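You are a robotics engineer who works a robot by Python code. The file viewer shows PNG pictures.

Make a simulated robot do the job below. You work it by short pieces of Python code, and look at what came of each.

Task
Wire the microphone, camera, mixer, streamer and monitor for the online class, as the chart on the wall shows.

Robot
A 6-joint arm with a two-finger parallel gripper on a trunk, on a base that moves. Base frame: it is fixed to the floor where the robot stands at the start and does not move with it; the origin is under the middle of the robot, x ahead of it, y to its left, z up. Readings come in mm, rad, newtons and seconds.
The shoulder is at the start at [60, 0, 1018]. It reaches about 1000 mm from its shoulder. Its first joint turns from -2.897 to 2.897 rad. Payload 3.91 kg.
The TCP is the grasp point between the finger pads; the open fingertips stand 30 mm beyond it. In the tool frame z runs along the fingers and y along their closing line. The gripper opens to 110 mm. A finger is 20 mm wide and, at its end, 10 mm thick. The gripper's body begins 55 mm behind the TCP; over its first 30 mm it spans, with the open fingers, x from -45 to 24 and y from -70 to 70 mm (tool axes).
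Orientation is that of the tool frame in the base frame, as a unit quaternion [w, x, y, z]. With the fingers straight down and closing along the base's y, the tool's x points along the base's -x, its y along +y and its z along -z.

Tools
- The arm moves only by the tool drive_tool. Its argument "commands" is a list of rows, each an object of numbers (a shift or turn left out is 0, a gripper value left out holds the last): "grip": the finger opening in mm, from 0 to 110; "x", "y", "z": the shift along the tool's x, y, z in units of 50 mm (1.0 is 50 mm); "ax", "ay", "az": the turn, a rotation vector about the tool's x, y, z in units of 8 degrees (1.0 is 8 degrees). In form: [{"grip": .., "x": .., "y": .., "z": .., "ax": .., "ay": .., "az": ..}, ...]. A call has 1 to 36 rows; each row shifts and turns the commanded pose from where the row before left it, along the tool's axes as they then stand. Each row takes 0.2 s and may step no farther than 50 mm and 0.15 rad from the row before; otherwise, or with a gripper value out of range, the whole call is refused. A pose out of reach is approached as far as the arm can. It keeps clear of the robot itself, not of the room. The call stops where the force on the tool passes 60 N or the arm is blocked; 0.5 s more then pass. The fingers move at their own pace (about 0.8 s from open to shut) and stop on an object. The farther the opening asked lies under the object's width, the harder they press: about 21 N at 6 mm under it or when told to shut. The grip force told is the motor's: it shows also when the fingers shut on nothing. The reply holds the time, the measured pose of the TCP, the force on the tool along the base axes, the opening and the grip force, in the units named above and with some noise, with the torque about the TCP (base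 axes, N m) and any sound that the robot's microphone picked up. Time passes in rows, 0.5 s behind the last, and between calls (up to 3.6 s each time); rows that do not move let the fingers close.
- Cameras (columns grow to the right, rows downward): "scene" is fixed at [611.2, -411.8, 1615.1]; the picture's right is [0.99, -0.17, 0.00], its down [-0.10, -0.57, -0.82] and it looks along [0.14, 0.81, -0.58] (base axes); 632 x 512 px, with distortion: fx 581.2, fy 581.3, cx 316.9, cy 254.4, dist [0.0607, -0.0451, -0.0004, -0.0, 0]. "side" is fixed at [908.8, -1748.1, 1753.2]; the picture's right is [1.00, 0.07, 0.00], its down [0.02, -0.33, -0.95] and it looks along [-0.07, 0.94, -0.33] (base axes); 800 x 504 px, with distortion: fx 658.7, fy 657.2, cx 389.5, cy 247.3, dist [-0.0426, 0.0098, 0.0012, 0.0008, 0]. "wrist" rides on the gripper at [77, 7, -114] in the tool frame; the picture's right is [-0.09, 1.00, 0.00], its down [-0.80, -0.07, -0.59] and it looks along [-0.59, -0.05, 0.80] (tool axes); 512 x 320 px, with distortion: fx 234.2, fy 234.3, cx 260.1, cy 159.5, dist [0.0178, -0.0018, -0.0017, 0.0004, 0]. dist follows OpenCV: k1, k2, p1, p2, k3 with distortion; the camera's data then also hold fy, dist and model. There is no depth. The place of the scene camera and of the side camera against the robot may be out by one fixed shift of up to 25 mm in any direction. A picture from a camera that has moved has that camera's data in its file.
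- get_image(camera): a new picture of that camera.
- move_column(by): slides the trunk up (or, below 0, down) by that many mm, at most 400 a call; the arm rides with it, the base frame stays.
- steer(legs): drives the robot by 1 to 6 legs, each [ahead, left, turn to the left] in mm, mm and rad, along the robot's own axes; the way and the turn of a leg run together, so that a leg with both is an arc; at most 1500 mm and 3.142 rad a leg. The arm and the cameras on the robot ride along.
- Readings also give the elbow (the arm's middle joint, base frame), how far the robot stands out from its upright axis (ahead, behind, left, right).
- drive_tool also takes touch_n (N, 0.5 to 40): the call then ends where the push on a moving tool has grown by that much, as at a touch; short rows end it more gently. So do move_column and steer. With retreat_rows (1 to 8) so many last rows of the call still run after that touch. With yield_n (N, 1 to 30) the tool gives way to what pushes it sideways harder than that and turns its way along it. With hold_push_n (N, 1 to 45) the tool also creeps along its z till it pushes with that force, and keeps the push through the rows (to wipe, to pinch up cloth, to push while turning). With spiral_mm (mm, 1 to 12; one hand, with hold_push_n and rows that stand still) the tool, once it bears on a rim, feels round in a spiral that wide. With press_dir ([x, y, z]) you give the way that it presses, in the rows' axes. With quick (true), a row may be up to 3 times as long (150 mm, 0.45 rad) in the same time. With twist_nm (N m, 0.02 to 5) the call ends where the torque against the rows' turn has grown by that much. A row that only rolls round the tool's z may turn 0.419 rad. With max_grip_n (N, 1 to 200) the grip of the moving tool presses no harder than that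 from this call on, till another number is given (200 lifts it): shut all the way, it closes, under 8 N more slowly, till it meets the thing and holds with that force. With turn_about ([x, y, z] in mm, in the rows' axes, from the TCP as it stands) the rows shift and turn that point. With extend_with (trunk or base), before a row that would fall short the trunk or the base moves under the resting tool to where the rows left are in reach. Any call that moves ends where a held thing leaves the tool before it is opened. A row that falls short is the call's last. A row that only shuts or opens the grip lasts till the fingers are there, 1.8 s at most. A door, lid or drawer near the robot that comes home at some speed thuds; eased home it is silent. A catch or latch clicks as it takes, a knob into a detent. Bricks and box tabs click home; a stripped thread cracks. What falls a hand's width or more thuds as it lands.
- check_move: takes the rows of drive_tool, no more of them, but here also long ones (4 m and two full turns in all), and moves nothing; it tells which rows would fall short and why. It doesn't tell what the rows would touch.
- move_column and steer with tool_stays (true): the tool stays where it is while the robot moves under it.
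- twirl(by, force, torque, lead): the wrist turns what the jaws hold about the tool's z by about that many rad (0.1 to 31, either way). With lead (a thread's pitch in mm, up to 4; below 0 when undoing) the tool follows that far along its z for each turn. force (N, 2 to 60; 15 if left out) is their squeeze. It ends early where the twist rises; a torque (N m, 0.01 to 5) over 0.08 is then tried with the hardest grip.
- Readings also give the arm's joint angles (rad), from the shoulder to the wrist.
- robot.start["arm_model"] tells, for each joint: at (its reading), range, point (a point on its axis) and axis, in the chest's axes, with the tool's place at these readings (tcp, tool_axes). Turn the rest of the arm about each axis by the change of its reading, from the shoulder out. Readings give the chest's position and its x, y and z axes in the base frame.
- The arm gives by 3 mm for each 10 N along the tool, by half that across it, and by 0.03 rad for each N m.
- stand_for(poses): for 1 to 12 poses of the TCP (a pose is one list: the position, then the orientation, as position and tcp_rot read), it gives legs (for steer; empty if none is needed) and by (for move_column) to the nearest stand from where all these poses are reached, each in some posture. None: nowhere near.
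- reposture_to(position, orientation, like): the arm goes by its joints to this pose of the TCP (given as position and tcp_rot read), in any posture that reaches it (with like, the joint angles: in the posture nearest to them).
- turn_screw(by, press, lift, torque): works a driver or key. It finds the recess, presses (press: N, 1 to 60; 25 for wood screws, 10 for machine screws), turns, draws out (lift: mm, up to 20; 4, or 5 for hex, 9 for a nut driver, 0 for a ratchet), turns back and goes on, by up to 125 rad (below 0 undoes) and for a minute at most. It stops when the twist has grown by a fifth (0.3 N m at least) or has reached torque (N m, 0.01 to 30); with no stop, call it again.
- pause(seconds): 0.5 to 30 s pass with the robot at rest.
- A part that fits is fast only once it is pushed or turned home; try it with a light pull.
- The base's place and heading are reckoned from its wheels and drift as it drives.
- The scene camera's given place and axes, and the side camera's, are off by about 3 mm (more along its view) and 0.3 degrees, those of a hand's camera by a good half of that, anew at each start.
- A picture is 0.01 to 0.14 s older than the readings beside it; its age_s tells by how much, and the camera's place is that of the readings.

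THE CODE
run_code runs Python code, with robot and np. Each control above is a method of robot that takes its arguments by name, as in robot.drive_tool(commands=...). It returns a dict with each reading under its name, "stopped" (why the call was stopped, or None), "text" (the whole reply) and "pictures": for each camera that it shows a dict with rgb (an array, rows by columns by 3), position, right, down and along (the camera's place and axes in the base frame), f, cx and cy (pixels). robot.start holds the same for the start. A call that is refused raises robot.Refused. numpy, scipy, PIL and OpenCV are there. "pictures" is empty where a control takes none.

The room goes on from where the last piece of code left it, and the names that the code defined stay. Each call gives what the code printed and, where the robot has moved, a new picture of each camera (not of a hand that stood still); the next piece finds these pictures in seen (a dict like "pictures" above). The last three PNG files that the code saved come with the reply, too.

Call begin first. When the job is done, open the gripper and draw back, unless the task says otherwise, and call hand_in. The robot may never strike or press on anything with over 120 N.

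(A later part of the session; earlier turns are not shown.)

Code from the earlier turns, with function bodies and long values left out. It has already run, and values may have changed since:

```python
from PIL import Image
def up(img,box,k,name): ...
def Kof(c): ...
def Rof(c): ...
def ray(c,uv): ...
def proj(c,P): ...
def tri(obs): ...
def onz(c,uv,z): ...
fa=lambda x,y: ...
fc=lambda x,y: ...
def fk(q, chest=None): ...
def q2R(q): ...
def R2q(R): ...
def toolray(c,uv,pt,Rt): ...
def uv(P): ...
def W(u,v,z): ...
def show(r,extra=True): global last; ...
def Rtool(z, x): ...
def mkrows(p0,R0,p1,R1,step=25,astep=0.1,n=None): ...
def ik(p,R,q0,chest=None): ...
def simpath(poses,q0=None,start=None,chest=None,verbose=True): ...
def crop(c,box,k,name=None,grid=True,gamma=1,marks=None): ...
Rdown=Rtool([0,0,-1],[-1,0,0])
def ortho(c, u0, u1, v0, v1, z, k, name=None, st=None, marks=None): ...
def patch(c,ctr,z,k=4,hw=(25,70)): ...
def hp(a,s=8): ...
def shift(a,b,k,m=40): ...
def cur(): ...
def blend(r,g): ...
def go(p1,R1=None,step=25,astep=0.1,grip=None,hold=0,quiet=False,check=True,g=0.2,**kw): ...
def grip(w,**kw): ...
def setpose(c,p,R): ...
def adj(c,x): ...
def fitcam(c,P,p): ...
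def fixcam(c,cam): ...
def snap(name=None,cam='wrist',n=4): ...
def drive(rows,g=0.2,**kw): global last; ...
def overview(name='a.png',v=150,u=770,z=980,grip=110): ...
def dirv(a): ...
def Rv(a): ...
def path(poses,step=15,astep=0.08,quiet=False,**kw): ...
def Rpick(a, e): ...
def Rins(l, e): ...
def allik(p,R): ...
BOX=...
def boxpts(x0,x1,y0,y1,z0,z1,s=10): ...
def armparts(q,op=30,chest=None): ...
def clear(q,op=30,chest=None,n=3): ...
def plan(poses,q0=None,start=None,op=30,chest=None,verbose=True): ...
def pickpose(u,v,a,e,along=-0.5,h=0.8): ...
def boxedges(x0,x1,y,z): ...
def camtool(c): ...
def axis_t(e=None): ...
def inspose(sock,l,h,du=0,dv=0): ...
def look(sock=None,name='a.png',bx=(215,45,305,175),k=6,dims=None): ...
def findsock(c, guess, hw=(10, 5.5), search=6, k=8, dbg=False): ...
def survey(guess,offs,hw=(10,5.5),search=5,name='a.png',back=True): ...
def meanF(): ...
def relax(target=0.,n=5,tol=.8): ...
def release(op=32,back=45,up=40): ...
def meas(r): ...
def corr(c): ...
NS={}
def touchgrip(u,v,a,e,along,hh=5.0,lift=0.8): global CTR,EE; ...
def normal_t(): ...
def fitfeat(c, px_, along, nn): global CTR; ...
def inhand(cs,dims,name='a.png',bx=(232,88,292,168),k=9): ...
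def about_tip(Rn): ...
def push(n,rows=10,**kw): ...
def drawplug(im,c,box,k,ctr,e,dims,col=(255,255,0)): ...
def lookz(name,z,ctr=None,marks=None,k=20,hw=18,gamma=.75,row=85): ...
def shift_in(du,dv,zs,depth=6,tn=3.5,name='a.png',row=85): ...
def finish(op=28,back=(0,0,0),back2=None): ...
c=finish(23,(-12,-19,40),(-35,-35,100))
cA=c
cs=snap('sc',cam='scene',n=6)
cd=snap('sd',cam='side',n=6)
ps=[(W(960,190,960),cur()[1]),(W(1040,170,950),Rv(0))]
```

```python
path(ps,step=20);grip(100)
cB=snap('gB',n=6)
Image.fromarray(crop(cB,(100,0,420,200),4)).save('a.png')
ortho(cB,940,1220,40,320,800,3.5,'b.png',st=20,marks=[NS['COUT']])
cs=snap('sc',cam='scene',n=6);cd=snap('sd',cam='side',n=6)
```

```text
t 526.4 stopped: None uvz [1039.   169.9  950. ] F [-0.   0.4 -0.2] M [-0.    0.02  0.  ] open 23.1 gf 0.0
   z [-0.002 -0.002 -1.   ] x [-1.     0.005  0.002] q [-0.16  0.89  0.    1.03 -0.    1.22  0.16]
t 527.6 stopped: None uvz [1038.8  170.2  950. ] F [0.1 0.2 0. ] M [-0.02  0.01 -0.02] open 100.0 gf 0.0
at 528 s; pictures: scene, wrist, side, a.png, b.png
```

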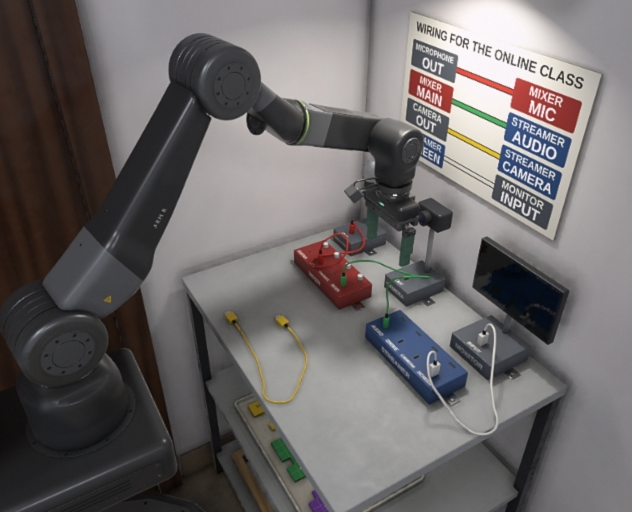

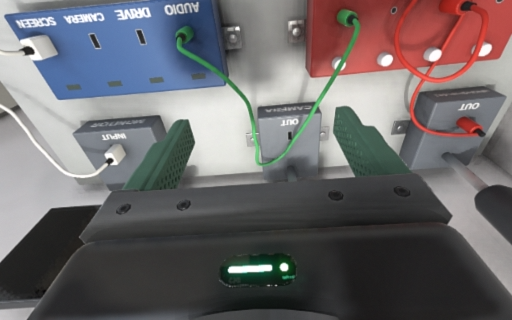

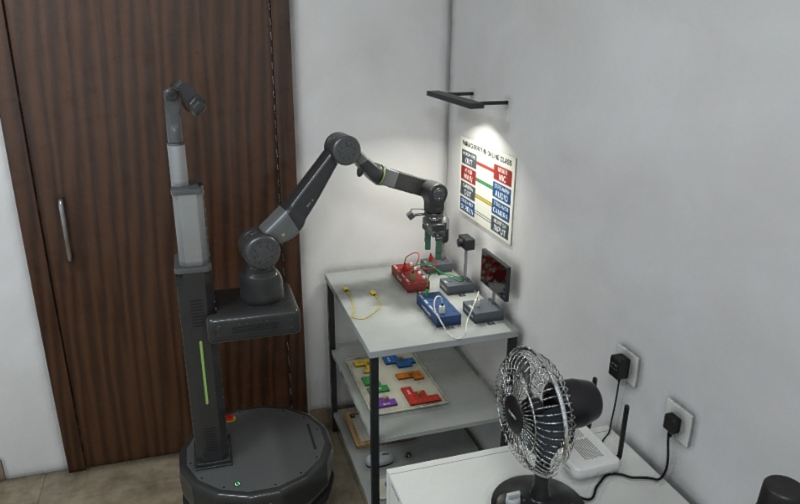

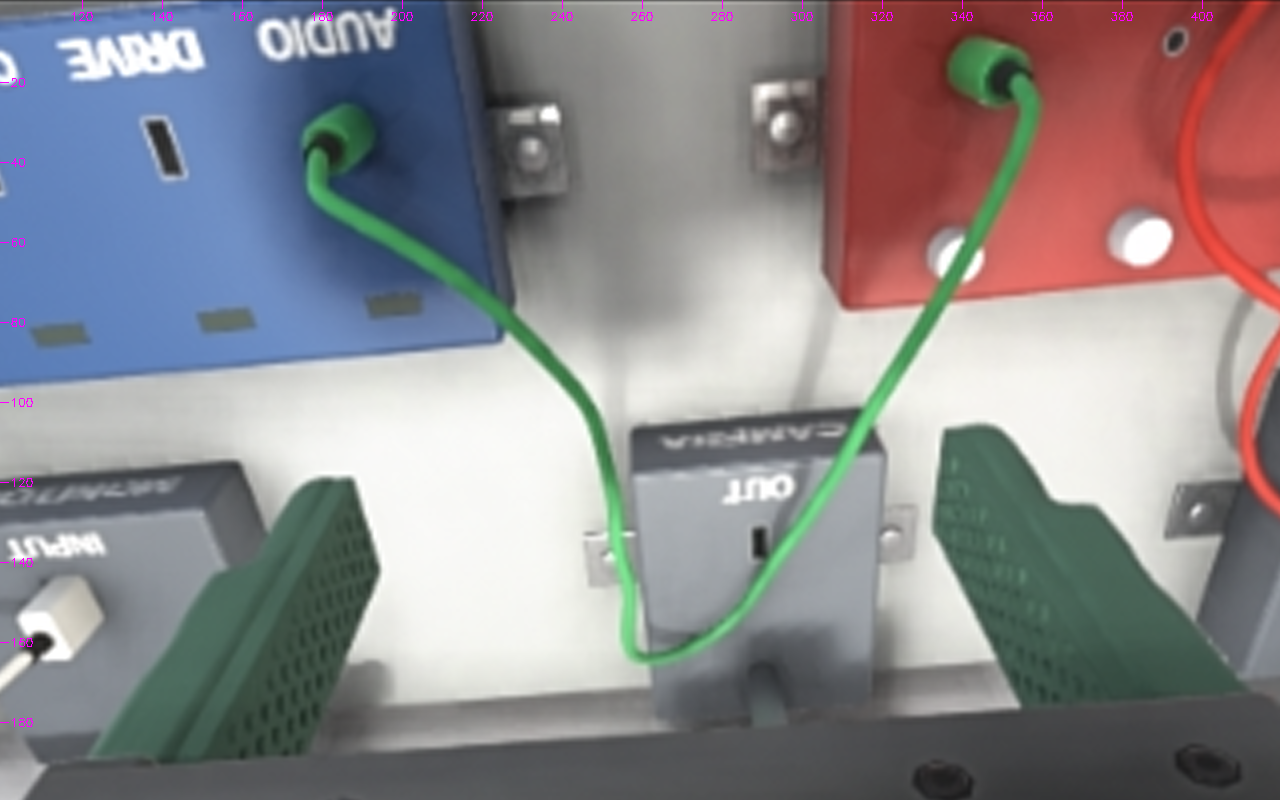

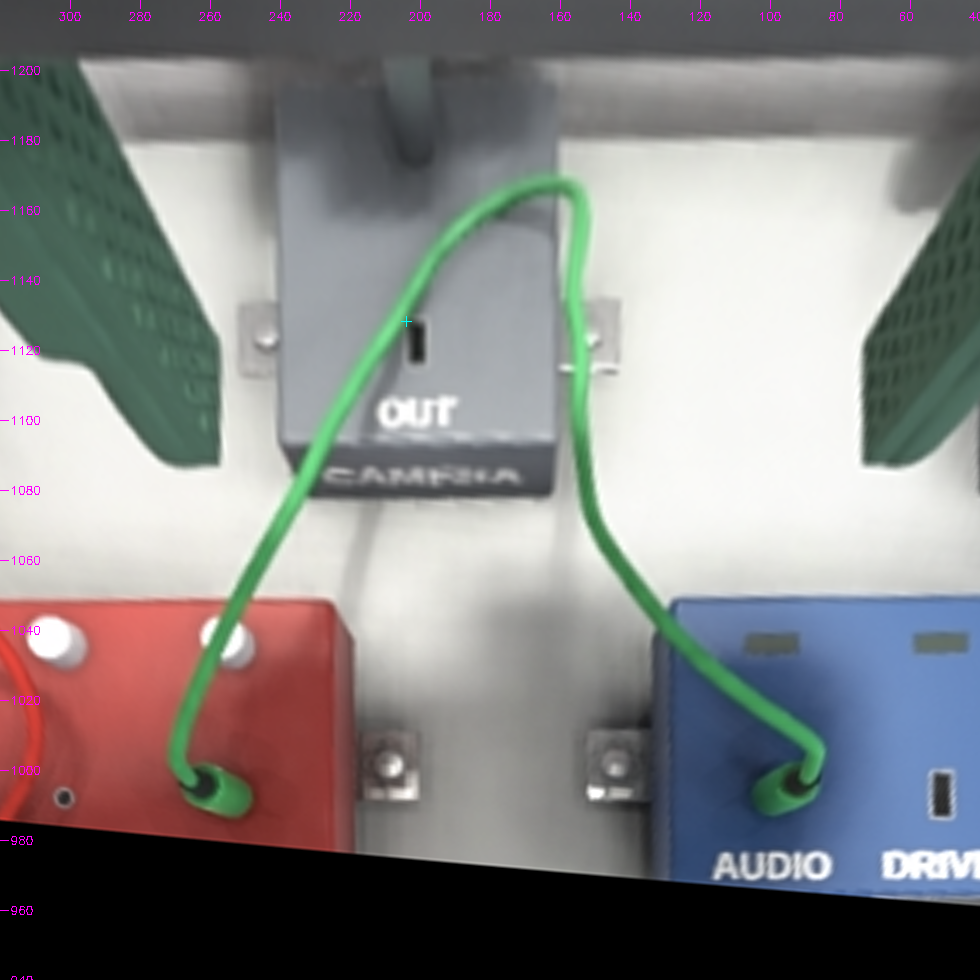

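```python
from scipy import ndimage as ndi
def gmask(c):
    im=c['rgb'].astype(float);g=im[...,1]-np.maximum(im[...,0],im[...,2]*0.9)
    return g
def gdist(c,th=22):
    g=gmask(c);m=g>th
    sk=ndi.distance_transform_edt(~m)-ndi.distance_transform_edt(m)
    return sk
pts=[(356,26),(349,45),(340,65),(328,85),(316,103),(306,120),(296,137),(285,152),(273,161),(260,164),(256.5,156),(254.5,140),(251,120),(246,100),(232,84),(218,71),(200,60),(181,48)]
D=[(cc,gdist(cc)) for cc in (cA,cs,cd)]
G=[]
for p in pts:
    zs=np.arange(793,890,1.);P=np.array([onz(cB,p,z) for z in zs]);cost=[]
    for cc,d in D:
        px=np.array(proj(cc,P));val=ndi.map_coordinates(d,[px[:,1],px[:,0]],order=1,mode='nearest')
        cost.append(val)
    cost=np.array(cost);tot=np.minimum(cost[0],4)*.5+cost[1]+cost[2]*.7
    i=tot.argmin();G.append(uv(P[i]));print(p,uv(P[i]).round(0),cost[:,i].round(1))
G=np.array(G)
```

```text
(356, 26) [1003.  269.  797.] [-4.3 -1.3  1.4]
(349, 45) [1006.  243.  862.] [-1.   4.   5.6]
(340, 65) [1021.  239.  859.] [-2.7 -1.   1.3]
(328, 85) [1038.  231.  858.] [-2.6 -1.  -1. ]
(316, 103) [1055.  221.  855.] [-1.9 -1.  -0.6]
(306, 120) [1085.  216.  832.] [-2.1 -0.9 -1.3]
(296, 137) [1117.  208.  814.] [-2.6 -1.6 -1.2]
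(285, 152) [1153.  195.  794.] [-1.8 -1.9  0.3]
(273, 161) [1160.  177.  803.] [-2.1 -1.9 -0.7]
(260, 164) [1153.  159.  817.] [-3.  -1.1  0.1]
(256.5, 156) [1132.  156.  828.] [-2.8 -2.  -0.7]
(254.5, 140) [1100.  157.  841.] [-3.6 -2.2  0.2]
(251, 120) [1071.  157.  849.] [-2.8 -0.8 -1.3]
(246, 100) [1048.  155.  852.] [-3.8 -1.3  1.7]
(232, 84) [1030.  144.  855.] [-3.1 -1.   5.1]
(218, 71) [1017.  134.  858.] [-3.3  0.4  7.5]
(200, 60) [1006.  122.  864.] [0.3 2.7 8.5]
(181, 48) [1004.   93.  815.] [13.2  3.6  1.8]
at 528 s; pictures: none, as the robot has not moved
```

```python
grip(0)
ps=[(W(1092,243,930),Rv(0)),(W(1092,243,829),Rv(0))]
ps2=[(W(1092,135,829),Rv(0)),(W(1092,105,815),Rv(0))]
print(plan(ps+ps2,op=0)[::2])
ok,q,w=plan(ps,op=0,verbose=False)
if ok and w>12:
    path(ps[:1],step=15,touch_n=3);path(ps[1:],step=6,touch_n=2)
```

```text
t 528.9 stopped: None uvz [1039.8  171.5  949.5] F [-0.1  0.   1.7] M [ 0.01  0.01 -0.02] open 0.2 gf 16.6
  q [-0.25  1.06  0.77  0.    1.32  0.25] jump 0.07 marg 0.69 err 0.0 min (42, 'hand', 'camhead') end [(42, 'hand', 'camhead'), (44, 'hand', 'camlens')]
  q [-0.25  1.18  0.82  0.    1.14  0.25] jump 0.04 marg 0.73 err 0.0 min (13, 'hand', 'camlens') end [(13, 'hand', 'camlens'), (22, 'flange', 'camlens')]
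  q [-0.09  1.16  0.86  0.    1.12  0.09] jump 0.03 marg 0.80 err 0.0 min (13, 'hand', 'camlens') end [(20, 'hand', 'camlens'), (26, 'hand', 'camhead')]
  q [-0.05  1.18  0.85  0.    1.1   0.05] jump 0.02 marg 0.82 err 0.0 min (28, 'hand', 'camhead') end [(36, 'hand', 'camhead'), (37, 'fingers', 'streamer')]
(np.True_, 13)
t 533.0 stopped: None uvz [1091.2  244.   929.1] F [ 0.   0.1 -0.3] M [-0.01 -0.02 -0.01] open 0.2 gf 17.0
   z [ 0.002 -0.    -1.   ] x [-1.    -0.004 -0.002] q [-0.25  1.05  0.    0.78 -0.    1.31  0.25]
t 537.5 stopped: None uvz [1091.3  243.5  828.4] F [-0.1 -0.2 -0.6] M [0.03 0.02 0.03] open 0.2 gf 16.5
   z [ 0.002 -0.    -1.   ] x [-1.    -0.004 -0.002] q [-0.25  1.17  0.    0.83 -0.    1.13  0.25]
at 538 s; pictures: scene, wrist, side
```

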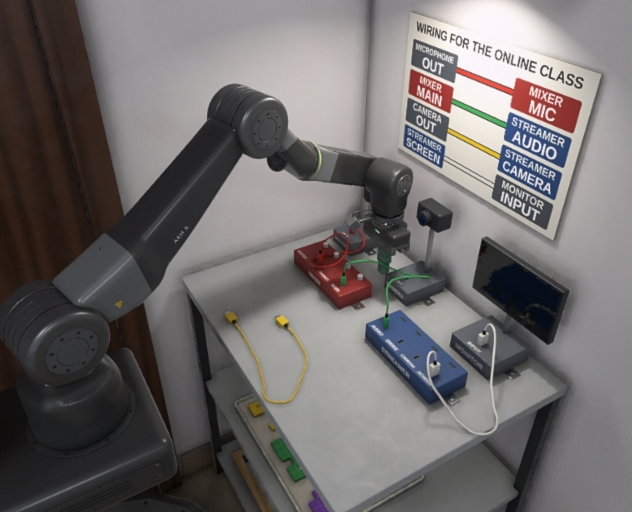

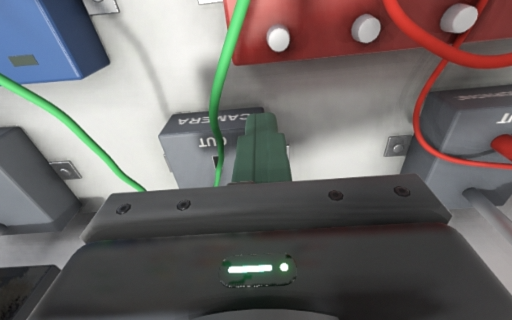

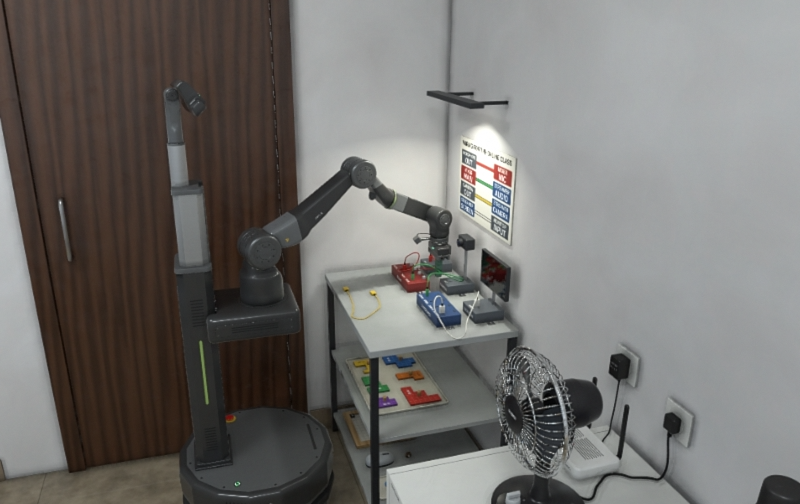

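```python
ps=[(W(1085,225,829),Rv(0)),(W(1085,150,829),Rv(0))]
print(plan(ps,op=0)[::2])
r=path(ps,step=5,touch_n=2.5)
cs=snap('sc',cam='scene',n=4)
Image.fromarray(crop(cs,(325,225,485,355),7)).save('a.png')
```

```text
q [-0.23  1.16  0.87  0.    1.12  0.22] jump 0.02 marg 0.81 err 0.0 min (17, 'hand', 'camlens') end [(20, 'hand', 'camlens'), (25, 'flange', 'camlens')]
  q [-0.12  1.15  0.89  0.    1.1   0.11] jump 0.03 marg 0.84 err 0.0 min (20, 'hand', 'camlens') end [(20, 'hand', 'camlens'), (33, 'hand', 'camhead')]
(np.True_, 17)
t 541.9 stopped: None uvz [1085.2  151.5  828.3] F [ 0.8  0.2 -0.1] M [ 0.01 -0.    0.01] open 0.2 gf 16.7
   z [ 0.002 -0.    -1.   ] x [-1.    -0.004 -0.002] q [-0.12  1.14  0.    0.9   0.    1.1   0.11]
at 542 s; pictures: scene, wrist, side, a.png
```

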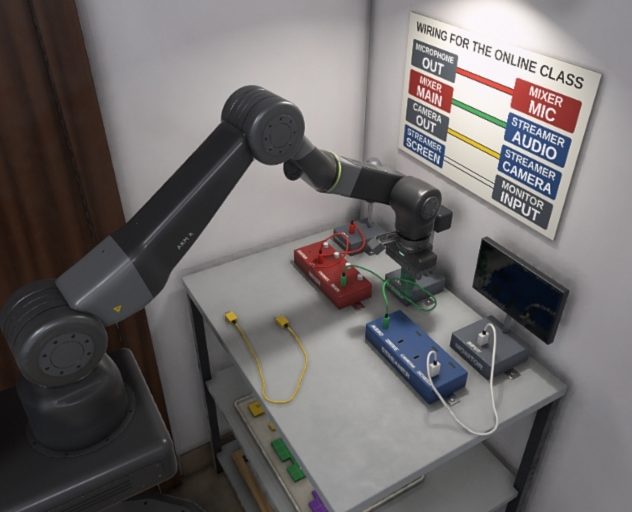

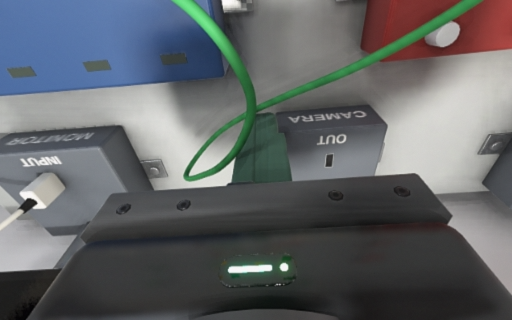

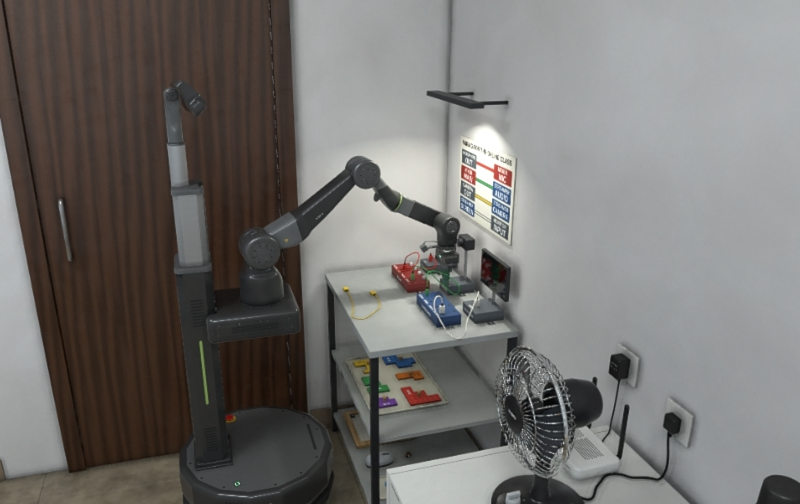

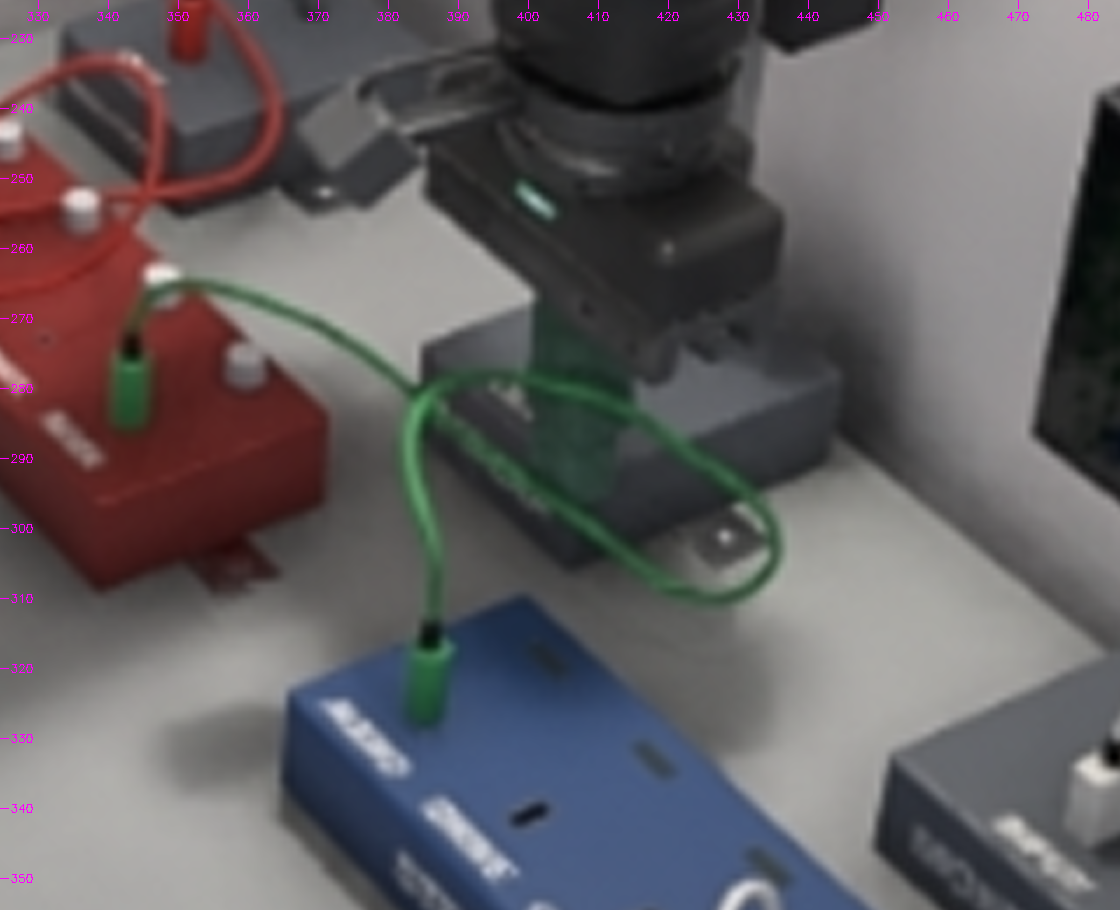

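```python
r=path([(W(1083,135,820),Rv(0)),(W(1083,118,812),Rv(0))],step=4,touch_n=2.5)
cs=snap('sc',cam='scene',n=3);i1=crop(cs,(345,245,485,355),5)
r=path([(W(1085,135,825),Rv(0)),(W(1085,175,835),Rv(0)),(W(1083,200,870),Rv(0)),(W(1060,200,930),Rv(0))],step=5,touch_n=2.5)
cs=snap('sc',cam='scene',n=4);i2=crop(cs,(345,245,485,355),5)
Image.fromarray(np.hstack([i1,i2])).save('a.png')
```

```text
t 544.4 stopped: None uvz [1082.9  118.3  812.1] F [-0.4  0.4  0.1] M [ 0.01 -0.01  0.  ] open 0.2 gf 17.0
   z [ 0.002 -0.    -1.   ] x [-1.    -0.004 -0.002] q [-0.07  1.16  0.    0.91  0.    1.06  0.06]
t 552.1 stopped: None uvz [1058.4  199.9  929.1] F [-0.2  0.7 -0.1] M [ 0.01 -0.01  0.  ] open 0.2 gf 16.6
   z [ 0.002 -0.    -1.   ] x [-1.    -0.004 -0.002] q [-0.2   0.96  0.    0.96 -0.    1.22  0.19]
at 552 s; pictures: scene, wrist, side, a.png
```

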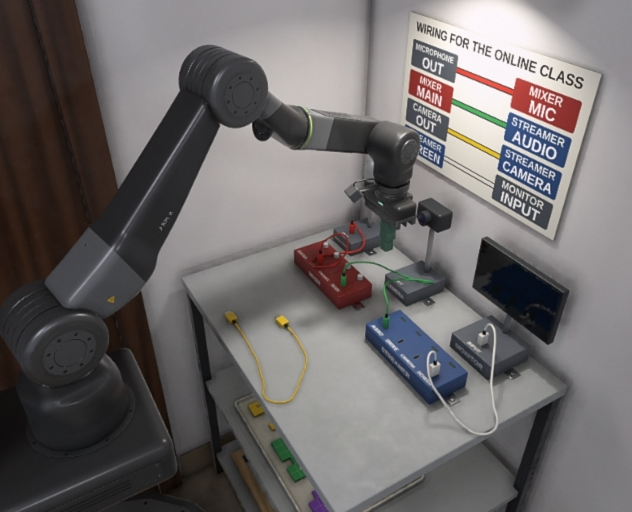

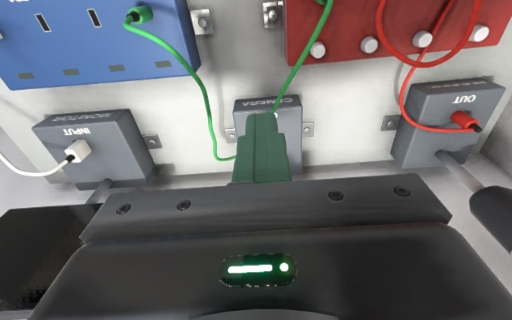

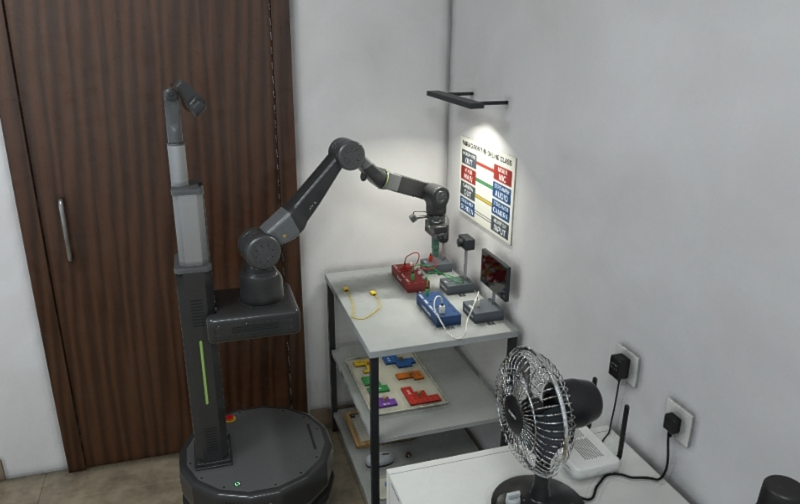

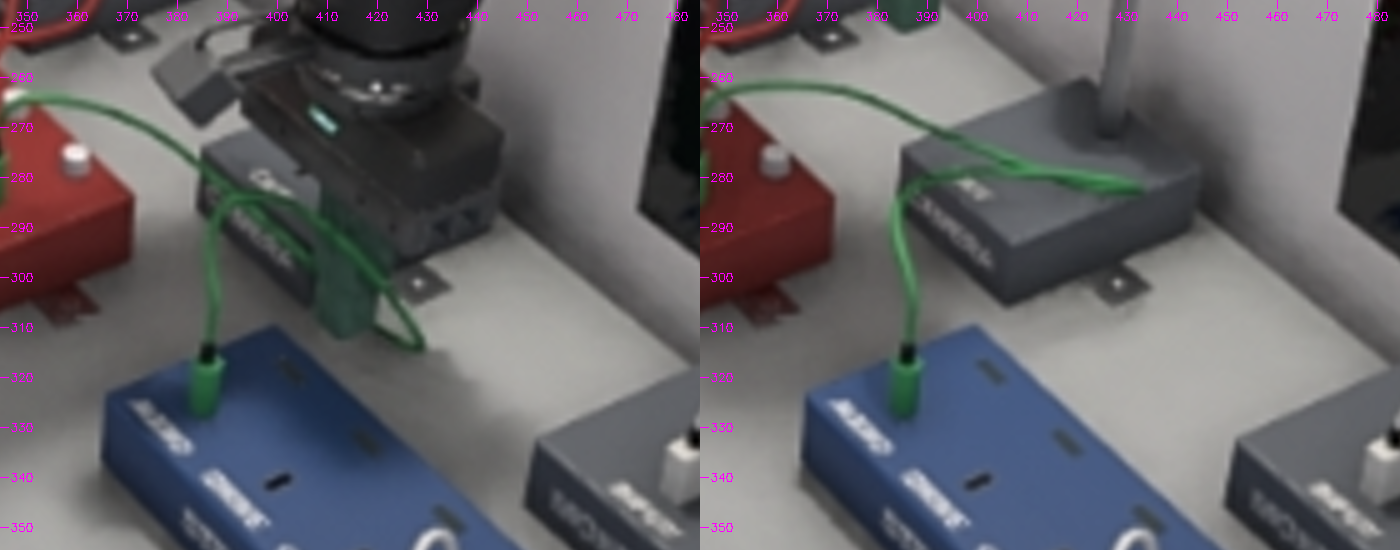

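```python
go(W(1050,190,935),Rv(0),grip=100,hold=4,quiet=True)
cB=snap('gB',n=6);cs=snap('sc',cam='scene',n=6);cd=snap('sd',cam='side',n=6)
Image.fromarray(crop(cB,(140,0,380,190),5)).save('a.png')
ortho(cB,1040,1220,110,280,791,5,'b.png',st=10,marks=[NS['COUT']])
Image.fromarray(crop(cd,(400,250,490,305),12)).save('c.png')
```

```text
at 553 s; pictures: scene, wrist, side, a.png, b.png, c.png
```

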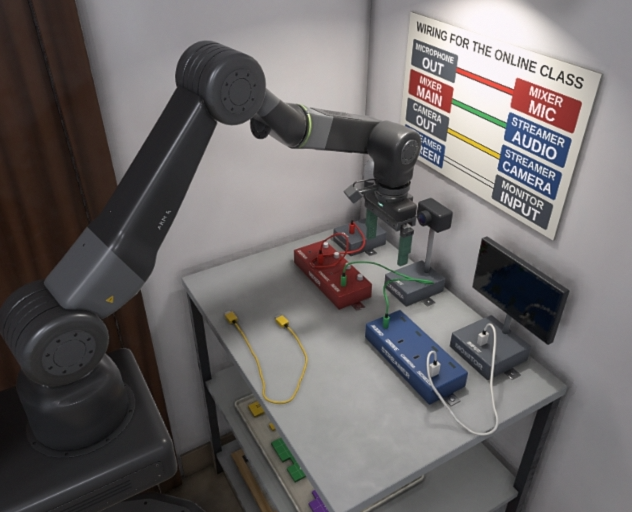

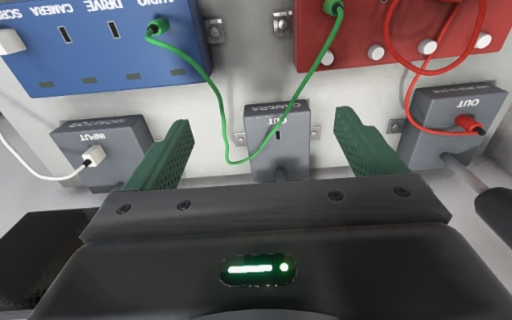

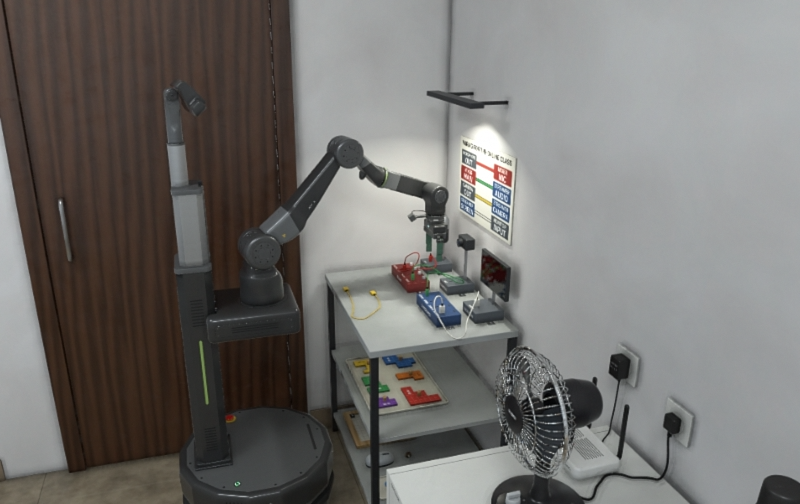

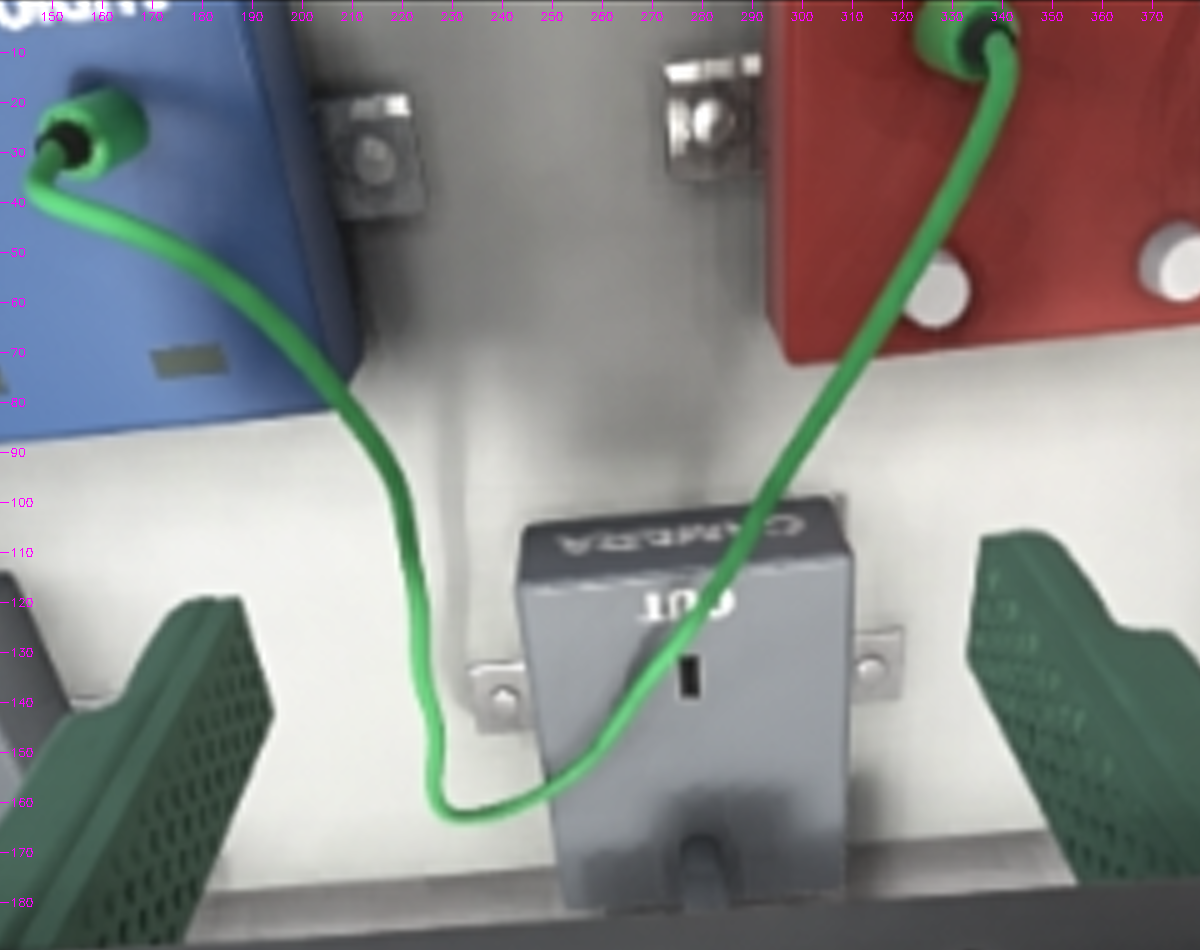

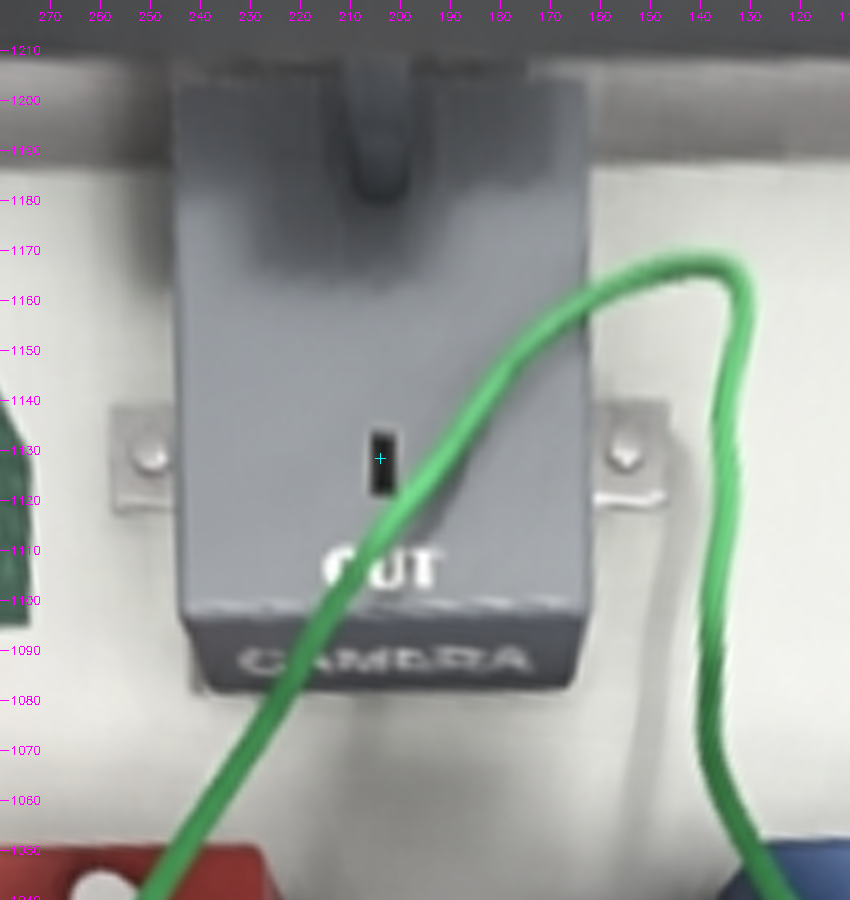

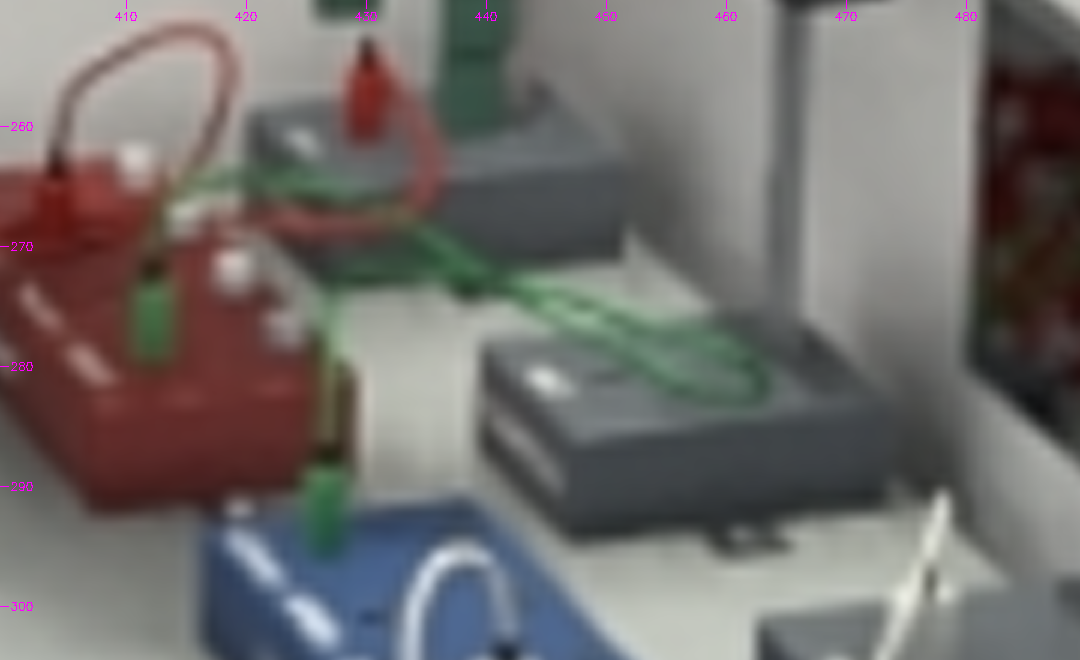

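```python
grip(0)
ps=[(W(1078,255,925),Rv(0)),(W(1078,255,806),Rv(0))]
ps2=[(W(1078,140,806),Rv(0))]
ok,q,w=plan(ps+ps2,op=0);print(ok,w)
if ok and w>=6:
    path(ps[:1],step=15,touch_n=3);r=path(ps[1:],step=5,touch_n=2)
    if not r['stopped']: r=path(ps2,step=4,touch_n=2)
cs=snap('sc',cam='scene',n=4)
Image.fromarray(crop(cs,(325,225,485,355),7)).save('a.png')
```

```text
t 554.7 stopped: None uvz [1049.6  190.3  935.7] F [0.3 0.2 0.4] M [-0.05 -0.02  0.  ] open 0.1 gf 16.4
  q [-0.27  1.03  0.83  0.    1.28  0.27] jump 0.06 marg 0.73 err 0.0 min (48, 'hand', 'camlens') end [(48, 'hand', 'camlens'), (49, 'hand', 'camhead')]
  q [-0.27  1.19  0.88  0.    1.08  0.27] jump 0.04 marg 0.77 err 0.0 min (17, 'fingers', 'cambase') end [(17, 'fingers', 'cambase'), (19, 'hand', 'rplug1')]
  q [-0.1   1.17  0.92  0.    1.05  0.1 ] jump 0.03 marg 0.86 err 0.0 min (17, 'fingers', 'cambase') end [(18, 'fingers', 'cambase'), (20, 'fingers', 'streamer')]
True 17
t 558.1 stopped: None uvz [1077.6  254.8  923.6] F [-0.4 -0.1  0.8] M [-0.01 -0.01 -0.03] open 0.1 gf 16.7
   z [-0.002  0.    -1.   ] x [-1.     0.005  0.002] q [-0.27  1.03  0.    0.84  0.    1.28  0.27]
t 563.3 stopped: None uvz [1076.9  256.6  807.9] F [ 0.3 -0.7 -1. ] M [-0.01 -0.01  0.  ] open 0.1 gf 16.9
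   z [ 0.  0. -1.] x [-1.     0.005  0.   ] q [-0.27  1.18  0.    0.88  0.    1.08  0.28]
t 569.4 stopped: None uvz [1077.4  139.4  807.6] F [ 0.5 -0.4 -0.1] M [ 0.02 -0.01  0.  ] open 0.1 gf 16.3
   z [-0.002  0.002 -1.   ] x [-1.     0.005  0.002] q [-0.1   1.16  0.    0.93  0.    1.05  0.1 ]
at 569 s; pictures: scene, wrist, side, a.png
```

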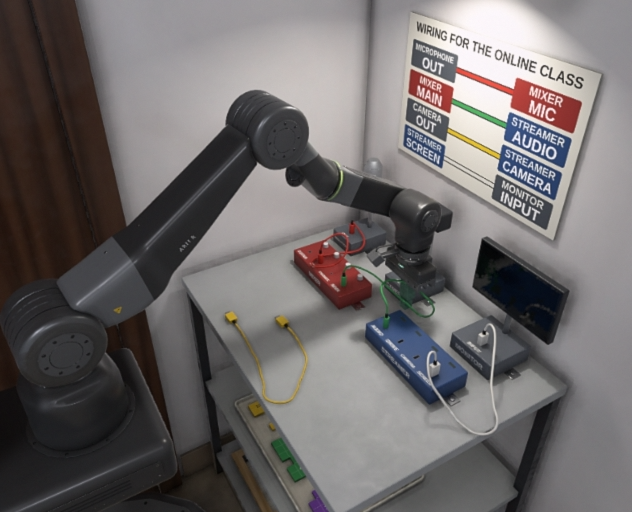

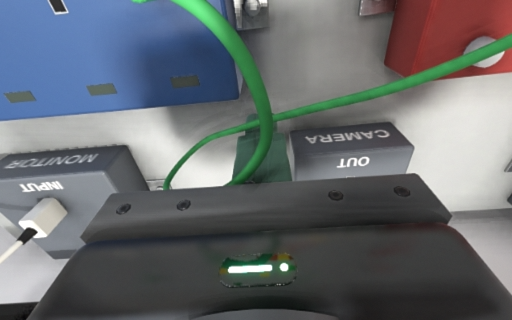

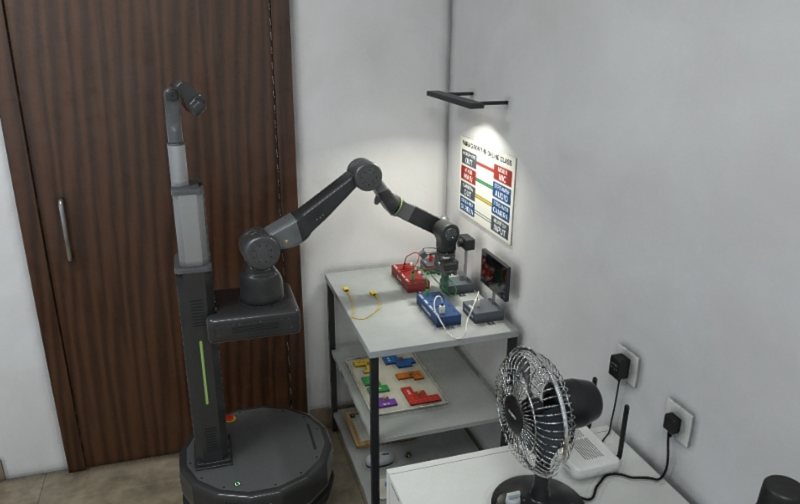

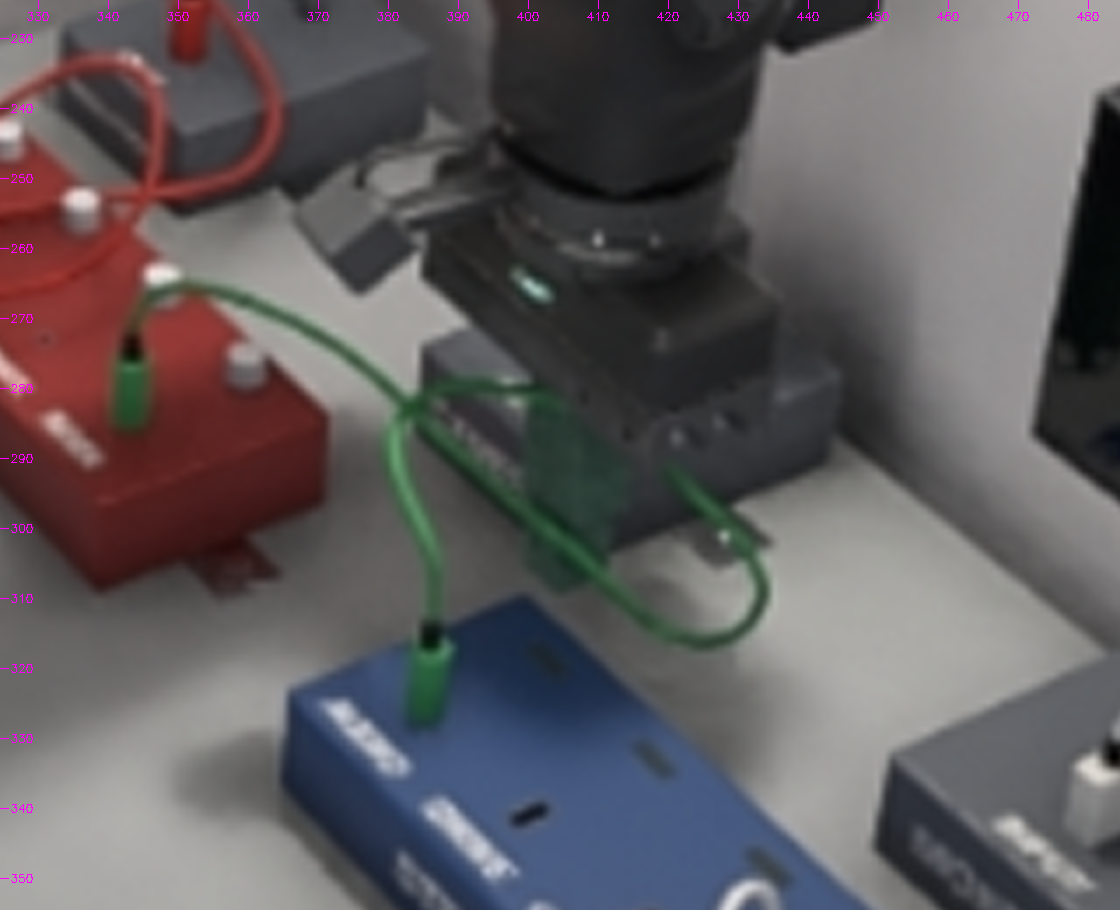

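```python
r=path([(W(1076,135,796),Rv(0))],step=3,touch_n=2)
robot.pause(seconds=2)
r=path([(W(1078,175,794),Rv(0))],step=2.5,touch_n=2)
cs=snap('sc',cam='scene',n=3);i1=crop(cs,(345,245,485,355),5)
r=path([(W(1078,235,800),Rv(0))],step=3,touch_n=2)
cs=snap('sc',cam='scene',n=3);i2=crop(cs,(345,245,485,355),5)
Image.fromarray(np.hstack([i1,i2])).save('a.png')
```

```text
t 570.6 stopped: None uvz [1076.8  135.3  796.7] F [ 0.2  0.2 -0.4] M [-0.    0.02  0.05] open 0.1 gf 16.1
   z [-0.002  0.002 -1.   ] x [-1.    -0.006  0.002] q [-0.1   1.17  0.    0.93  0.    1.03  0.09]
t 576.3 stopped: None uvz [1078.6  172.5  794.9] F [1.1 0.  0.6] M [-0.02 -0.    0.  ] open 0.1 gf 16.4
   z [-0.002  0.    -1.   ] x [-1.    -0.004  0.002] q [-0.15  1.18  0.    0.92  0.    1.04  0.14]
t 580.8 stopped: None uvz [1077.7  233.3  800.5] F [ 0.5 -0.2  0.5] M [ 0.02  0.02 -0.03] open 0.1 gf 16.9
   z [-0.002  0.    -1.   ] x [-1.    -0.004  0.002] q [-0.24  1.18  0.    0.89  0.    1.06  0.24]
at 581 s; pictures: scene, wrist, side, a.png
```

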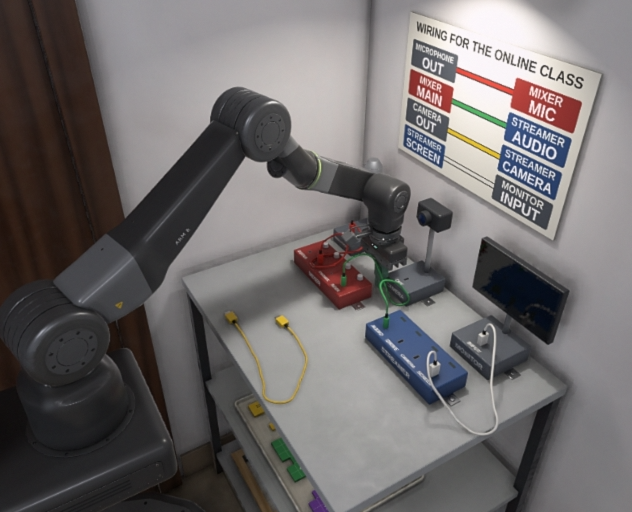

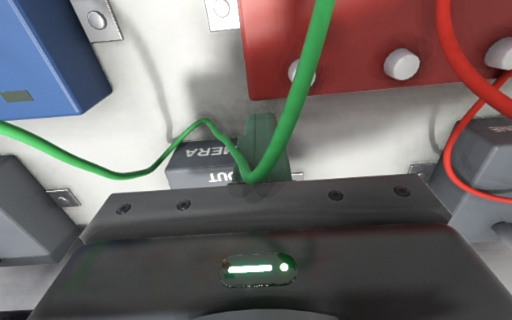

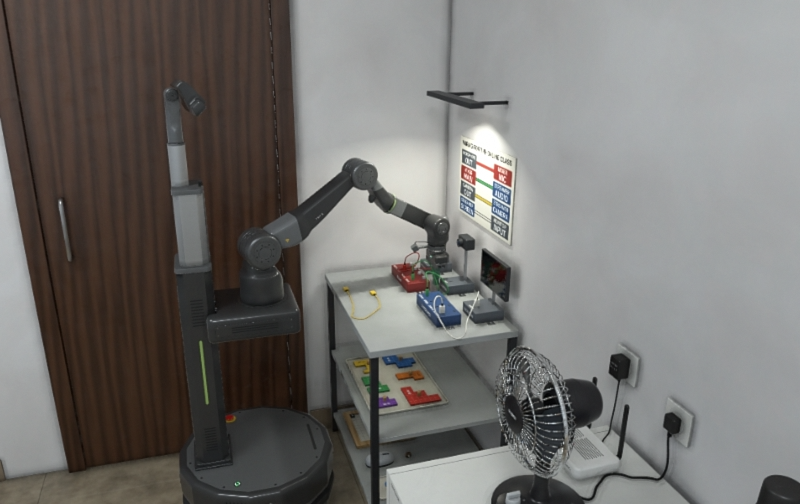

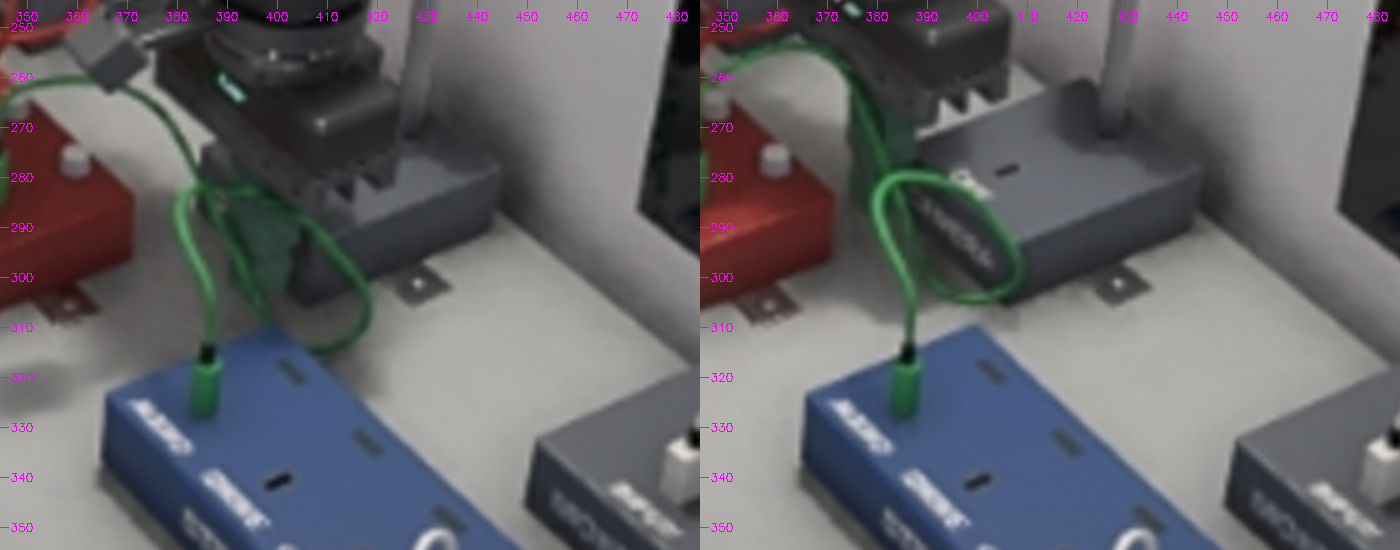

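```python
r=path([(W(1080,255,812),Rv(0)),(W(1082,268,850),Rv(0))],step=2.5,touch_n=2)
r=path([(W(1082,268,905),Rv(0)),(W(1060,230,940),Rv(0))],step=5,touch_n=2)
cs=snap('sc',cam='scene',n=3);crop(cs,(325,225,485,355),7,'a.png');
```

```text
t 586.4 stopped: None uvz [1080.5  268.8  849.6] F [ 0.4 -0.1  0.9] M [ 0.01 -0.04  0.01] open 0.1 gf 16.4
   z [-0.002  0.    -1.   ] x [-1.    -0.004  0.002] q [-0.29  1.13  0.    0.85  0.    1.16  0.28]
t 591.7 stopped: None uvz [1058.8  229.4  940.5] F [ 0.2  0.5 -0.3] M [-0.01 -0.01  0.  ] open 0.1 gf 16.2
   z [-0.002  0.002 -1.   ] x [-1.    -0.004  0.002] q [-0.24  0.96  0.    0.92  0.    1.26  0.24]
at 592 s; pictures: scene, wrist, side, a.png
```

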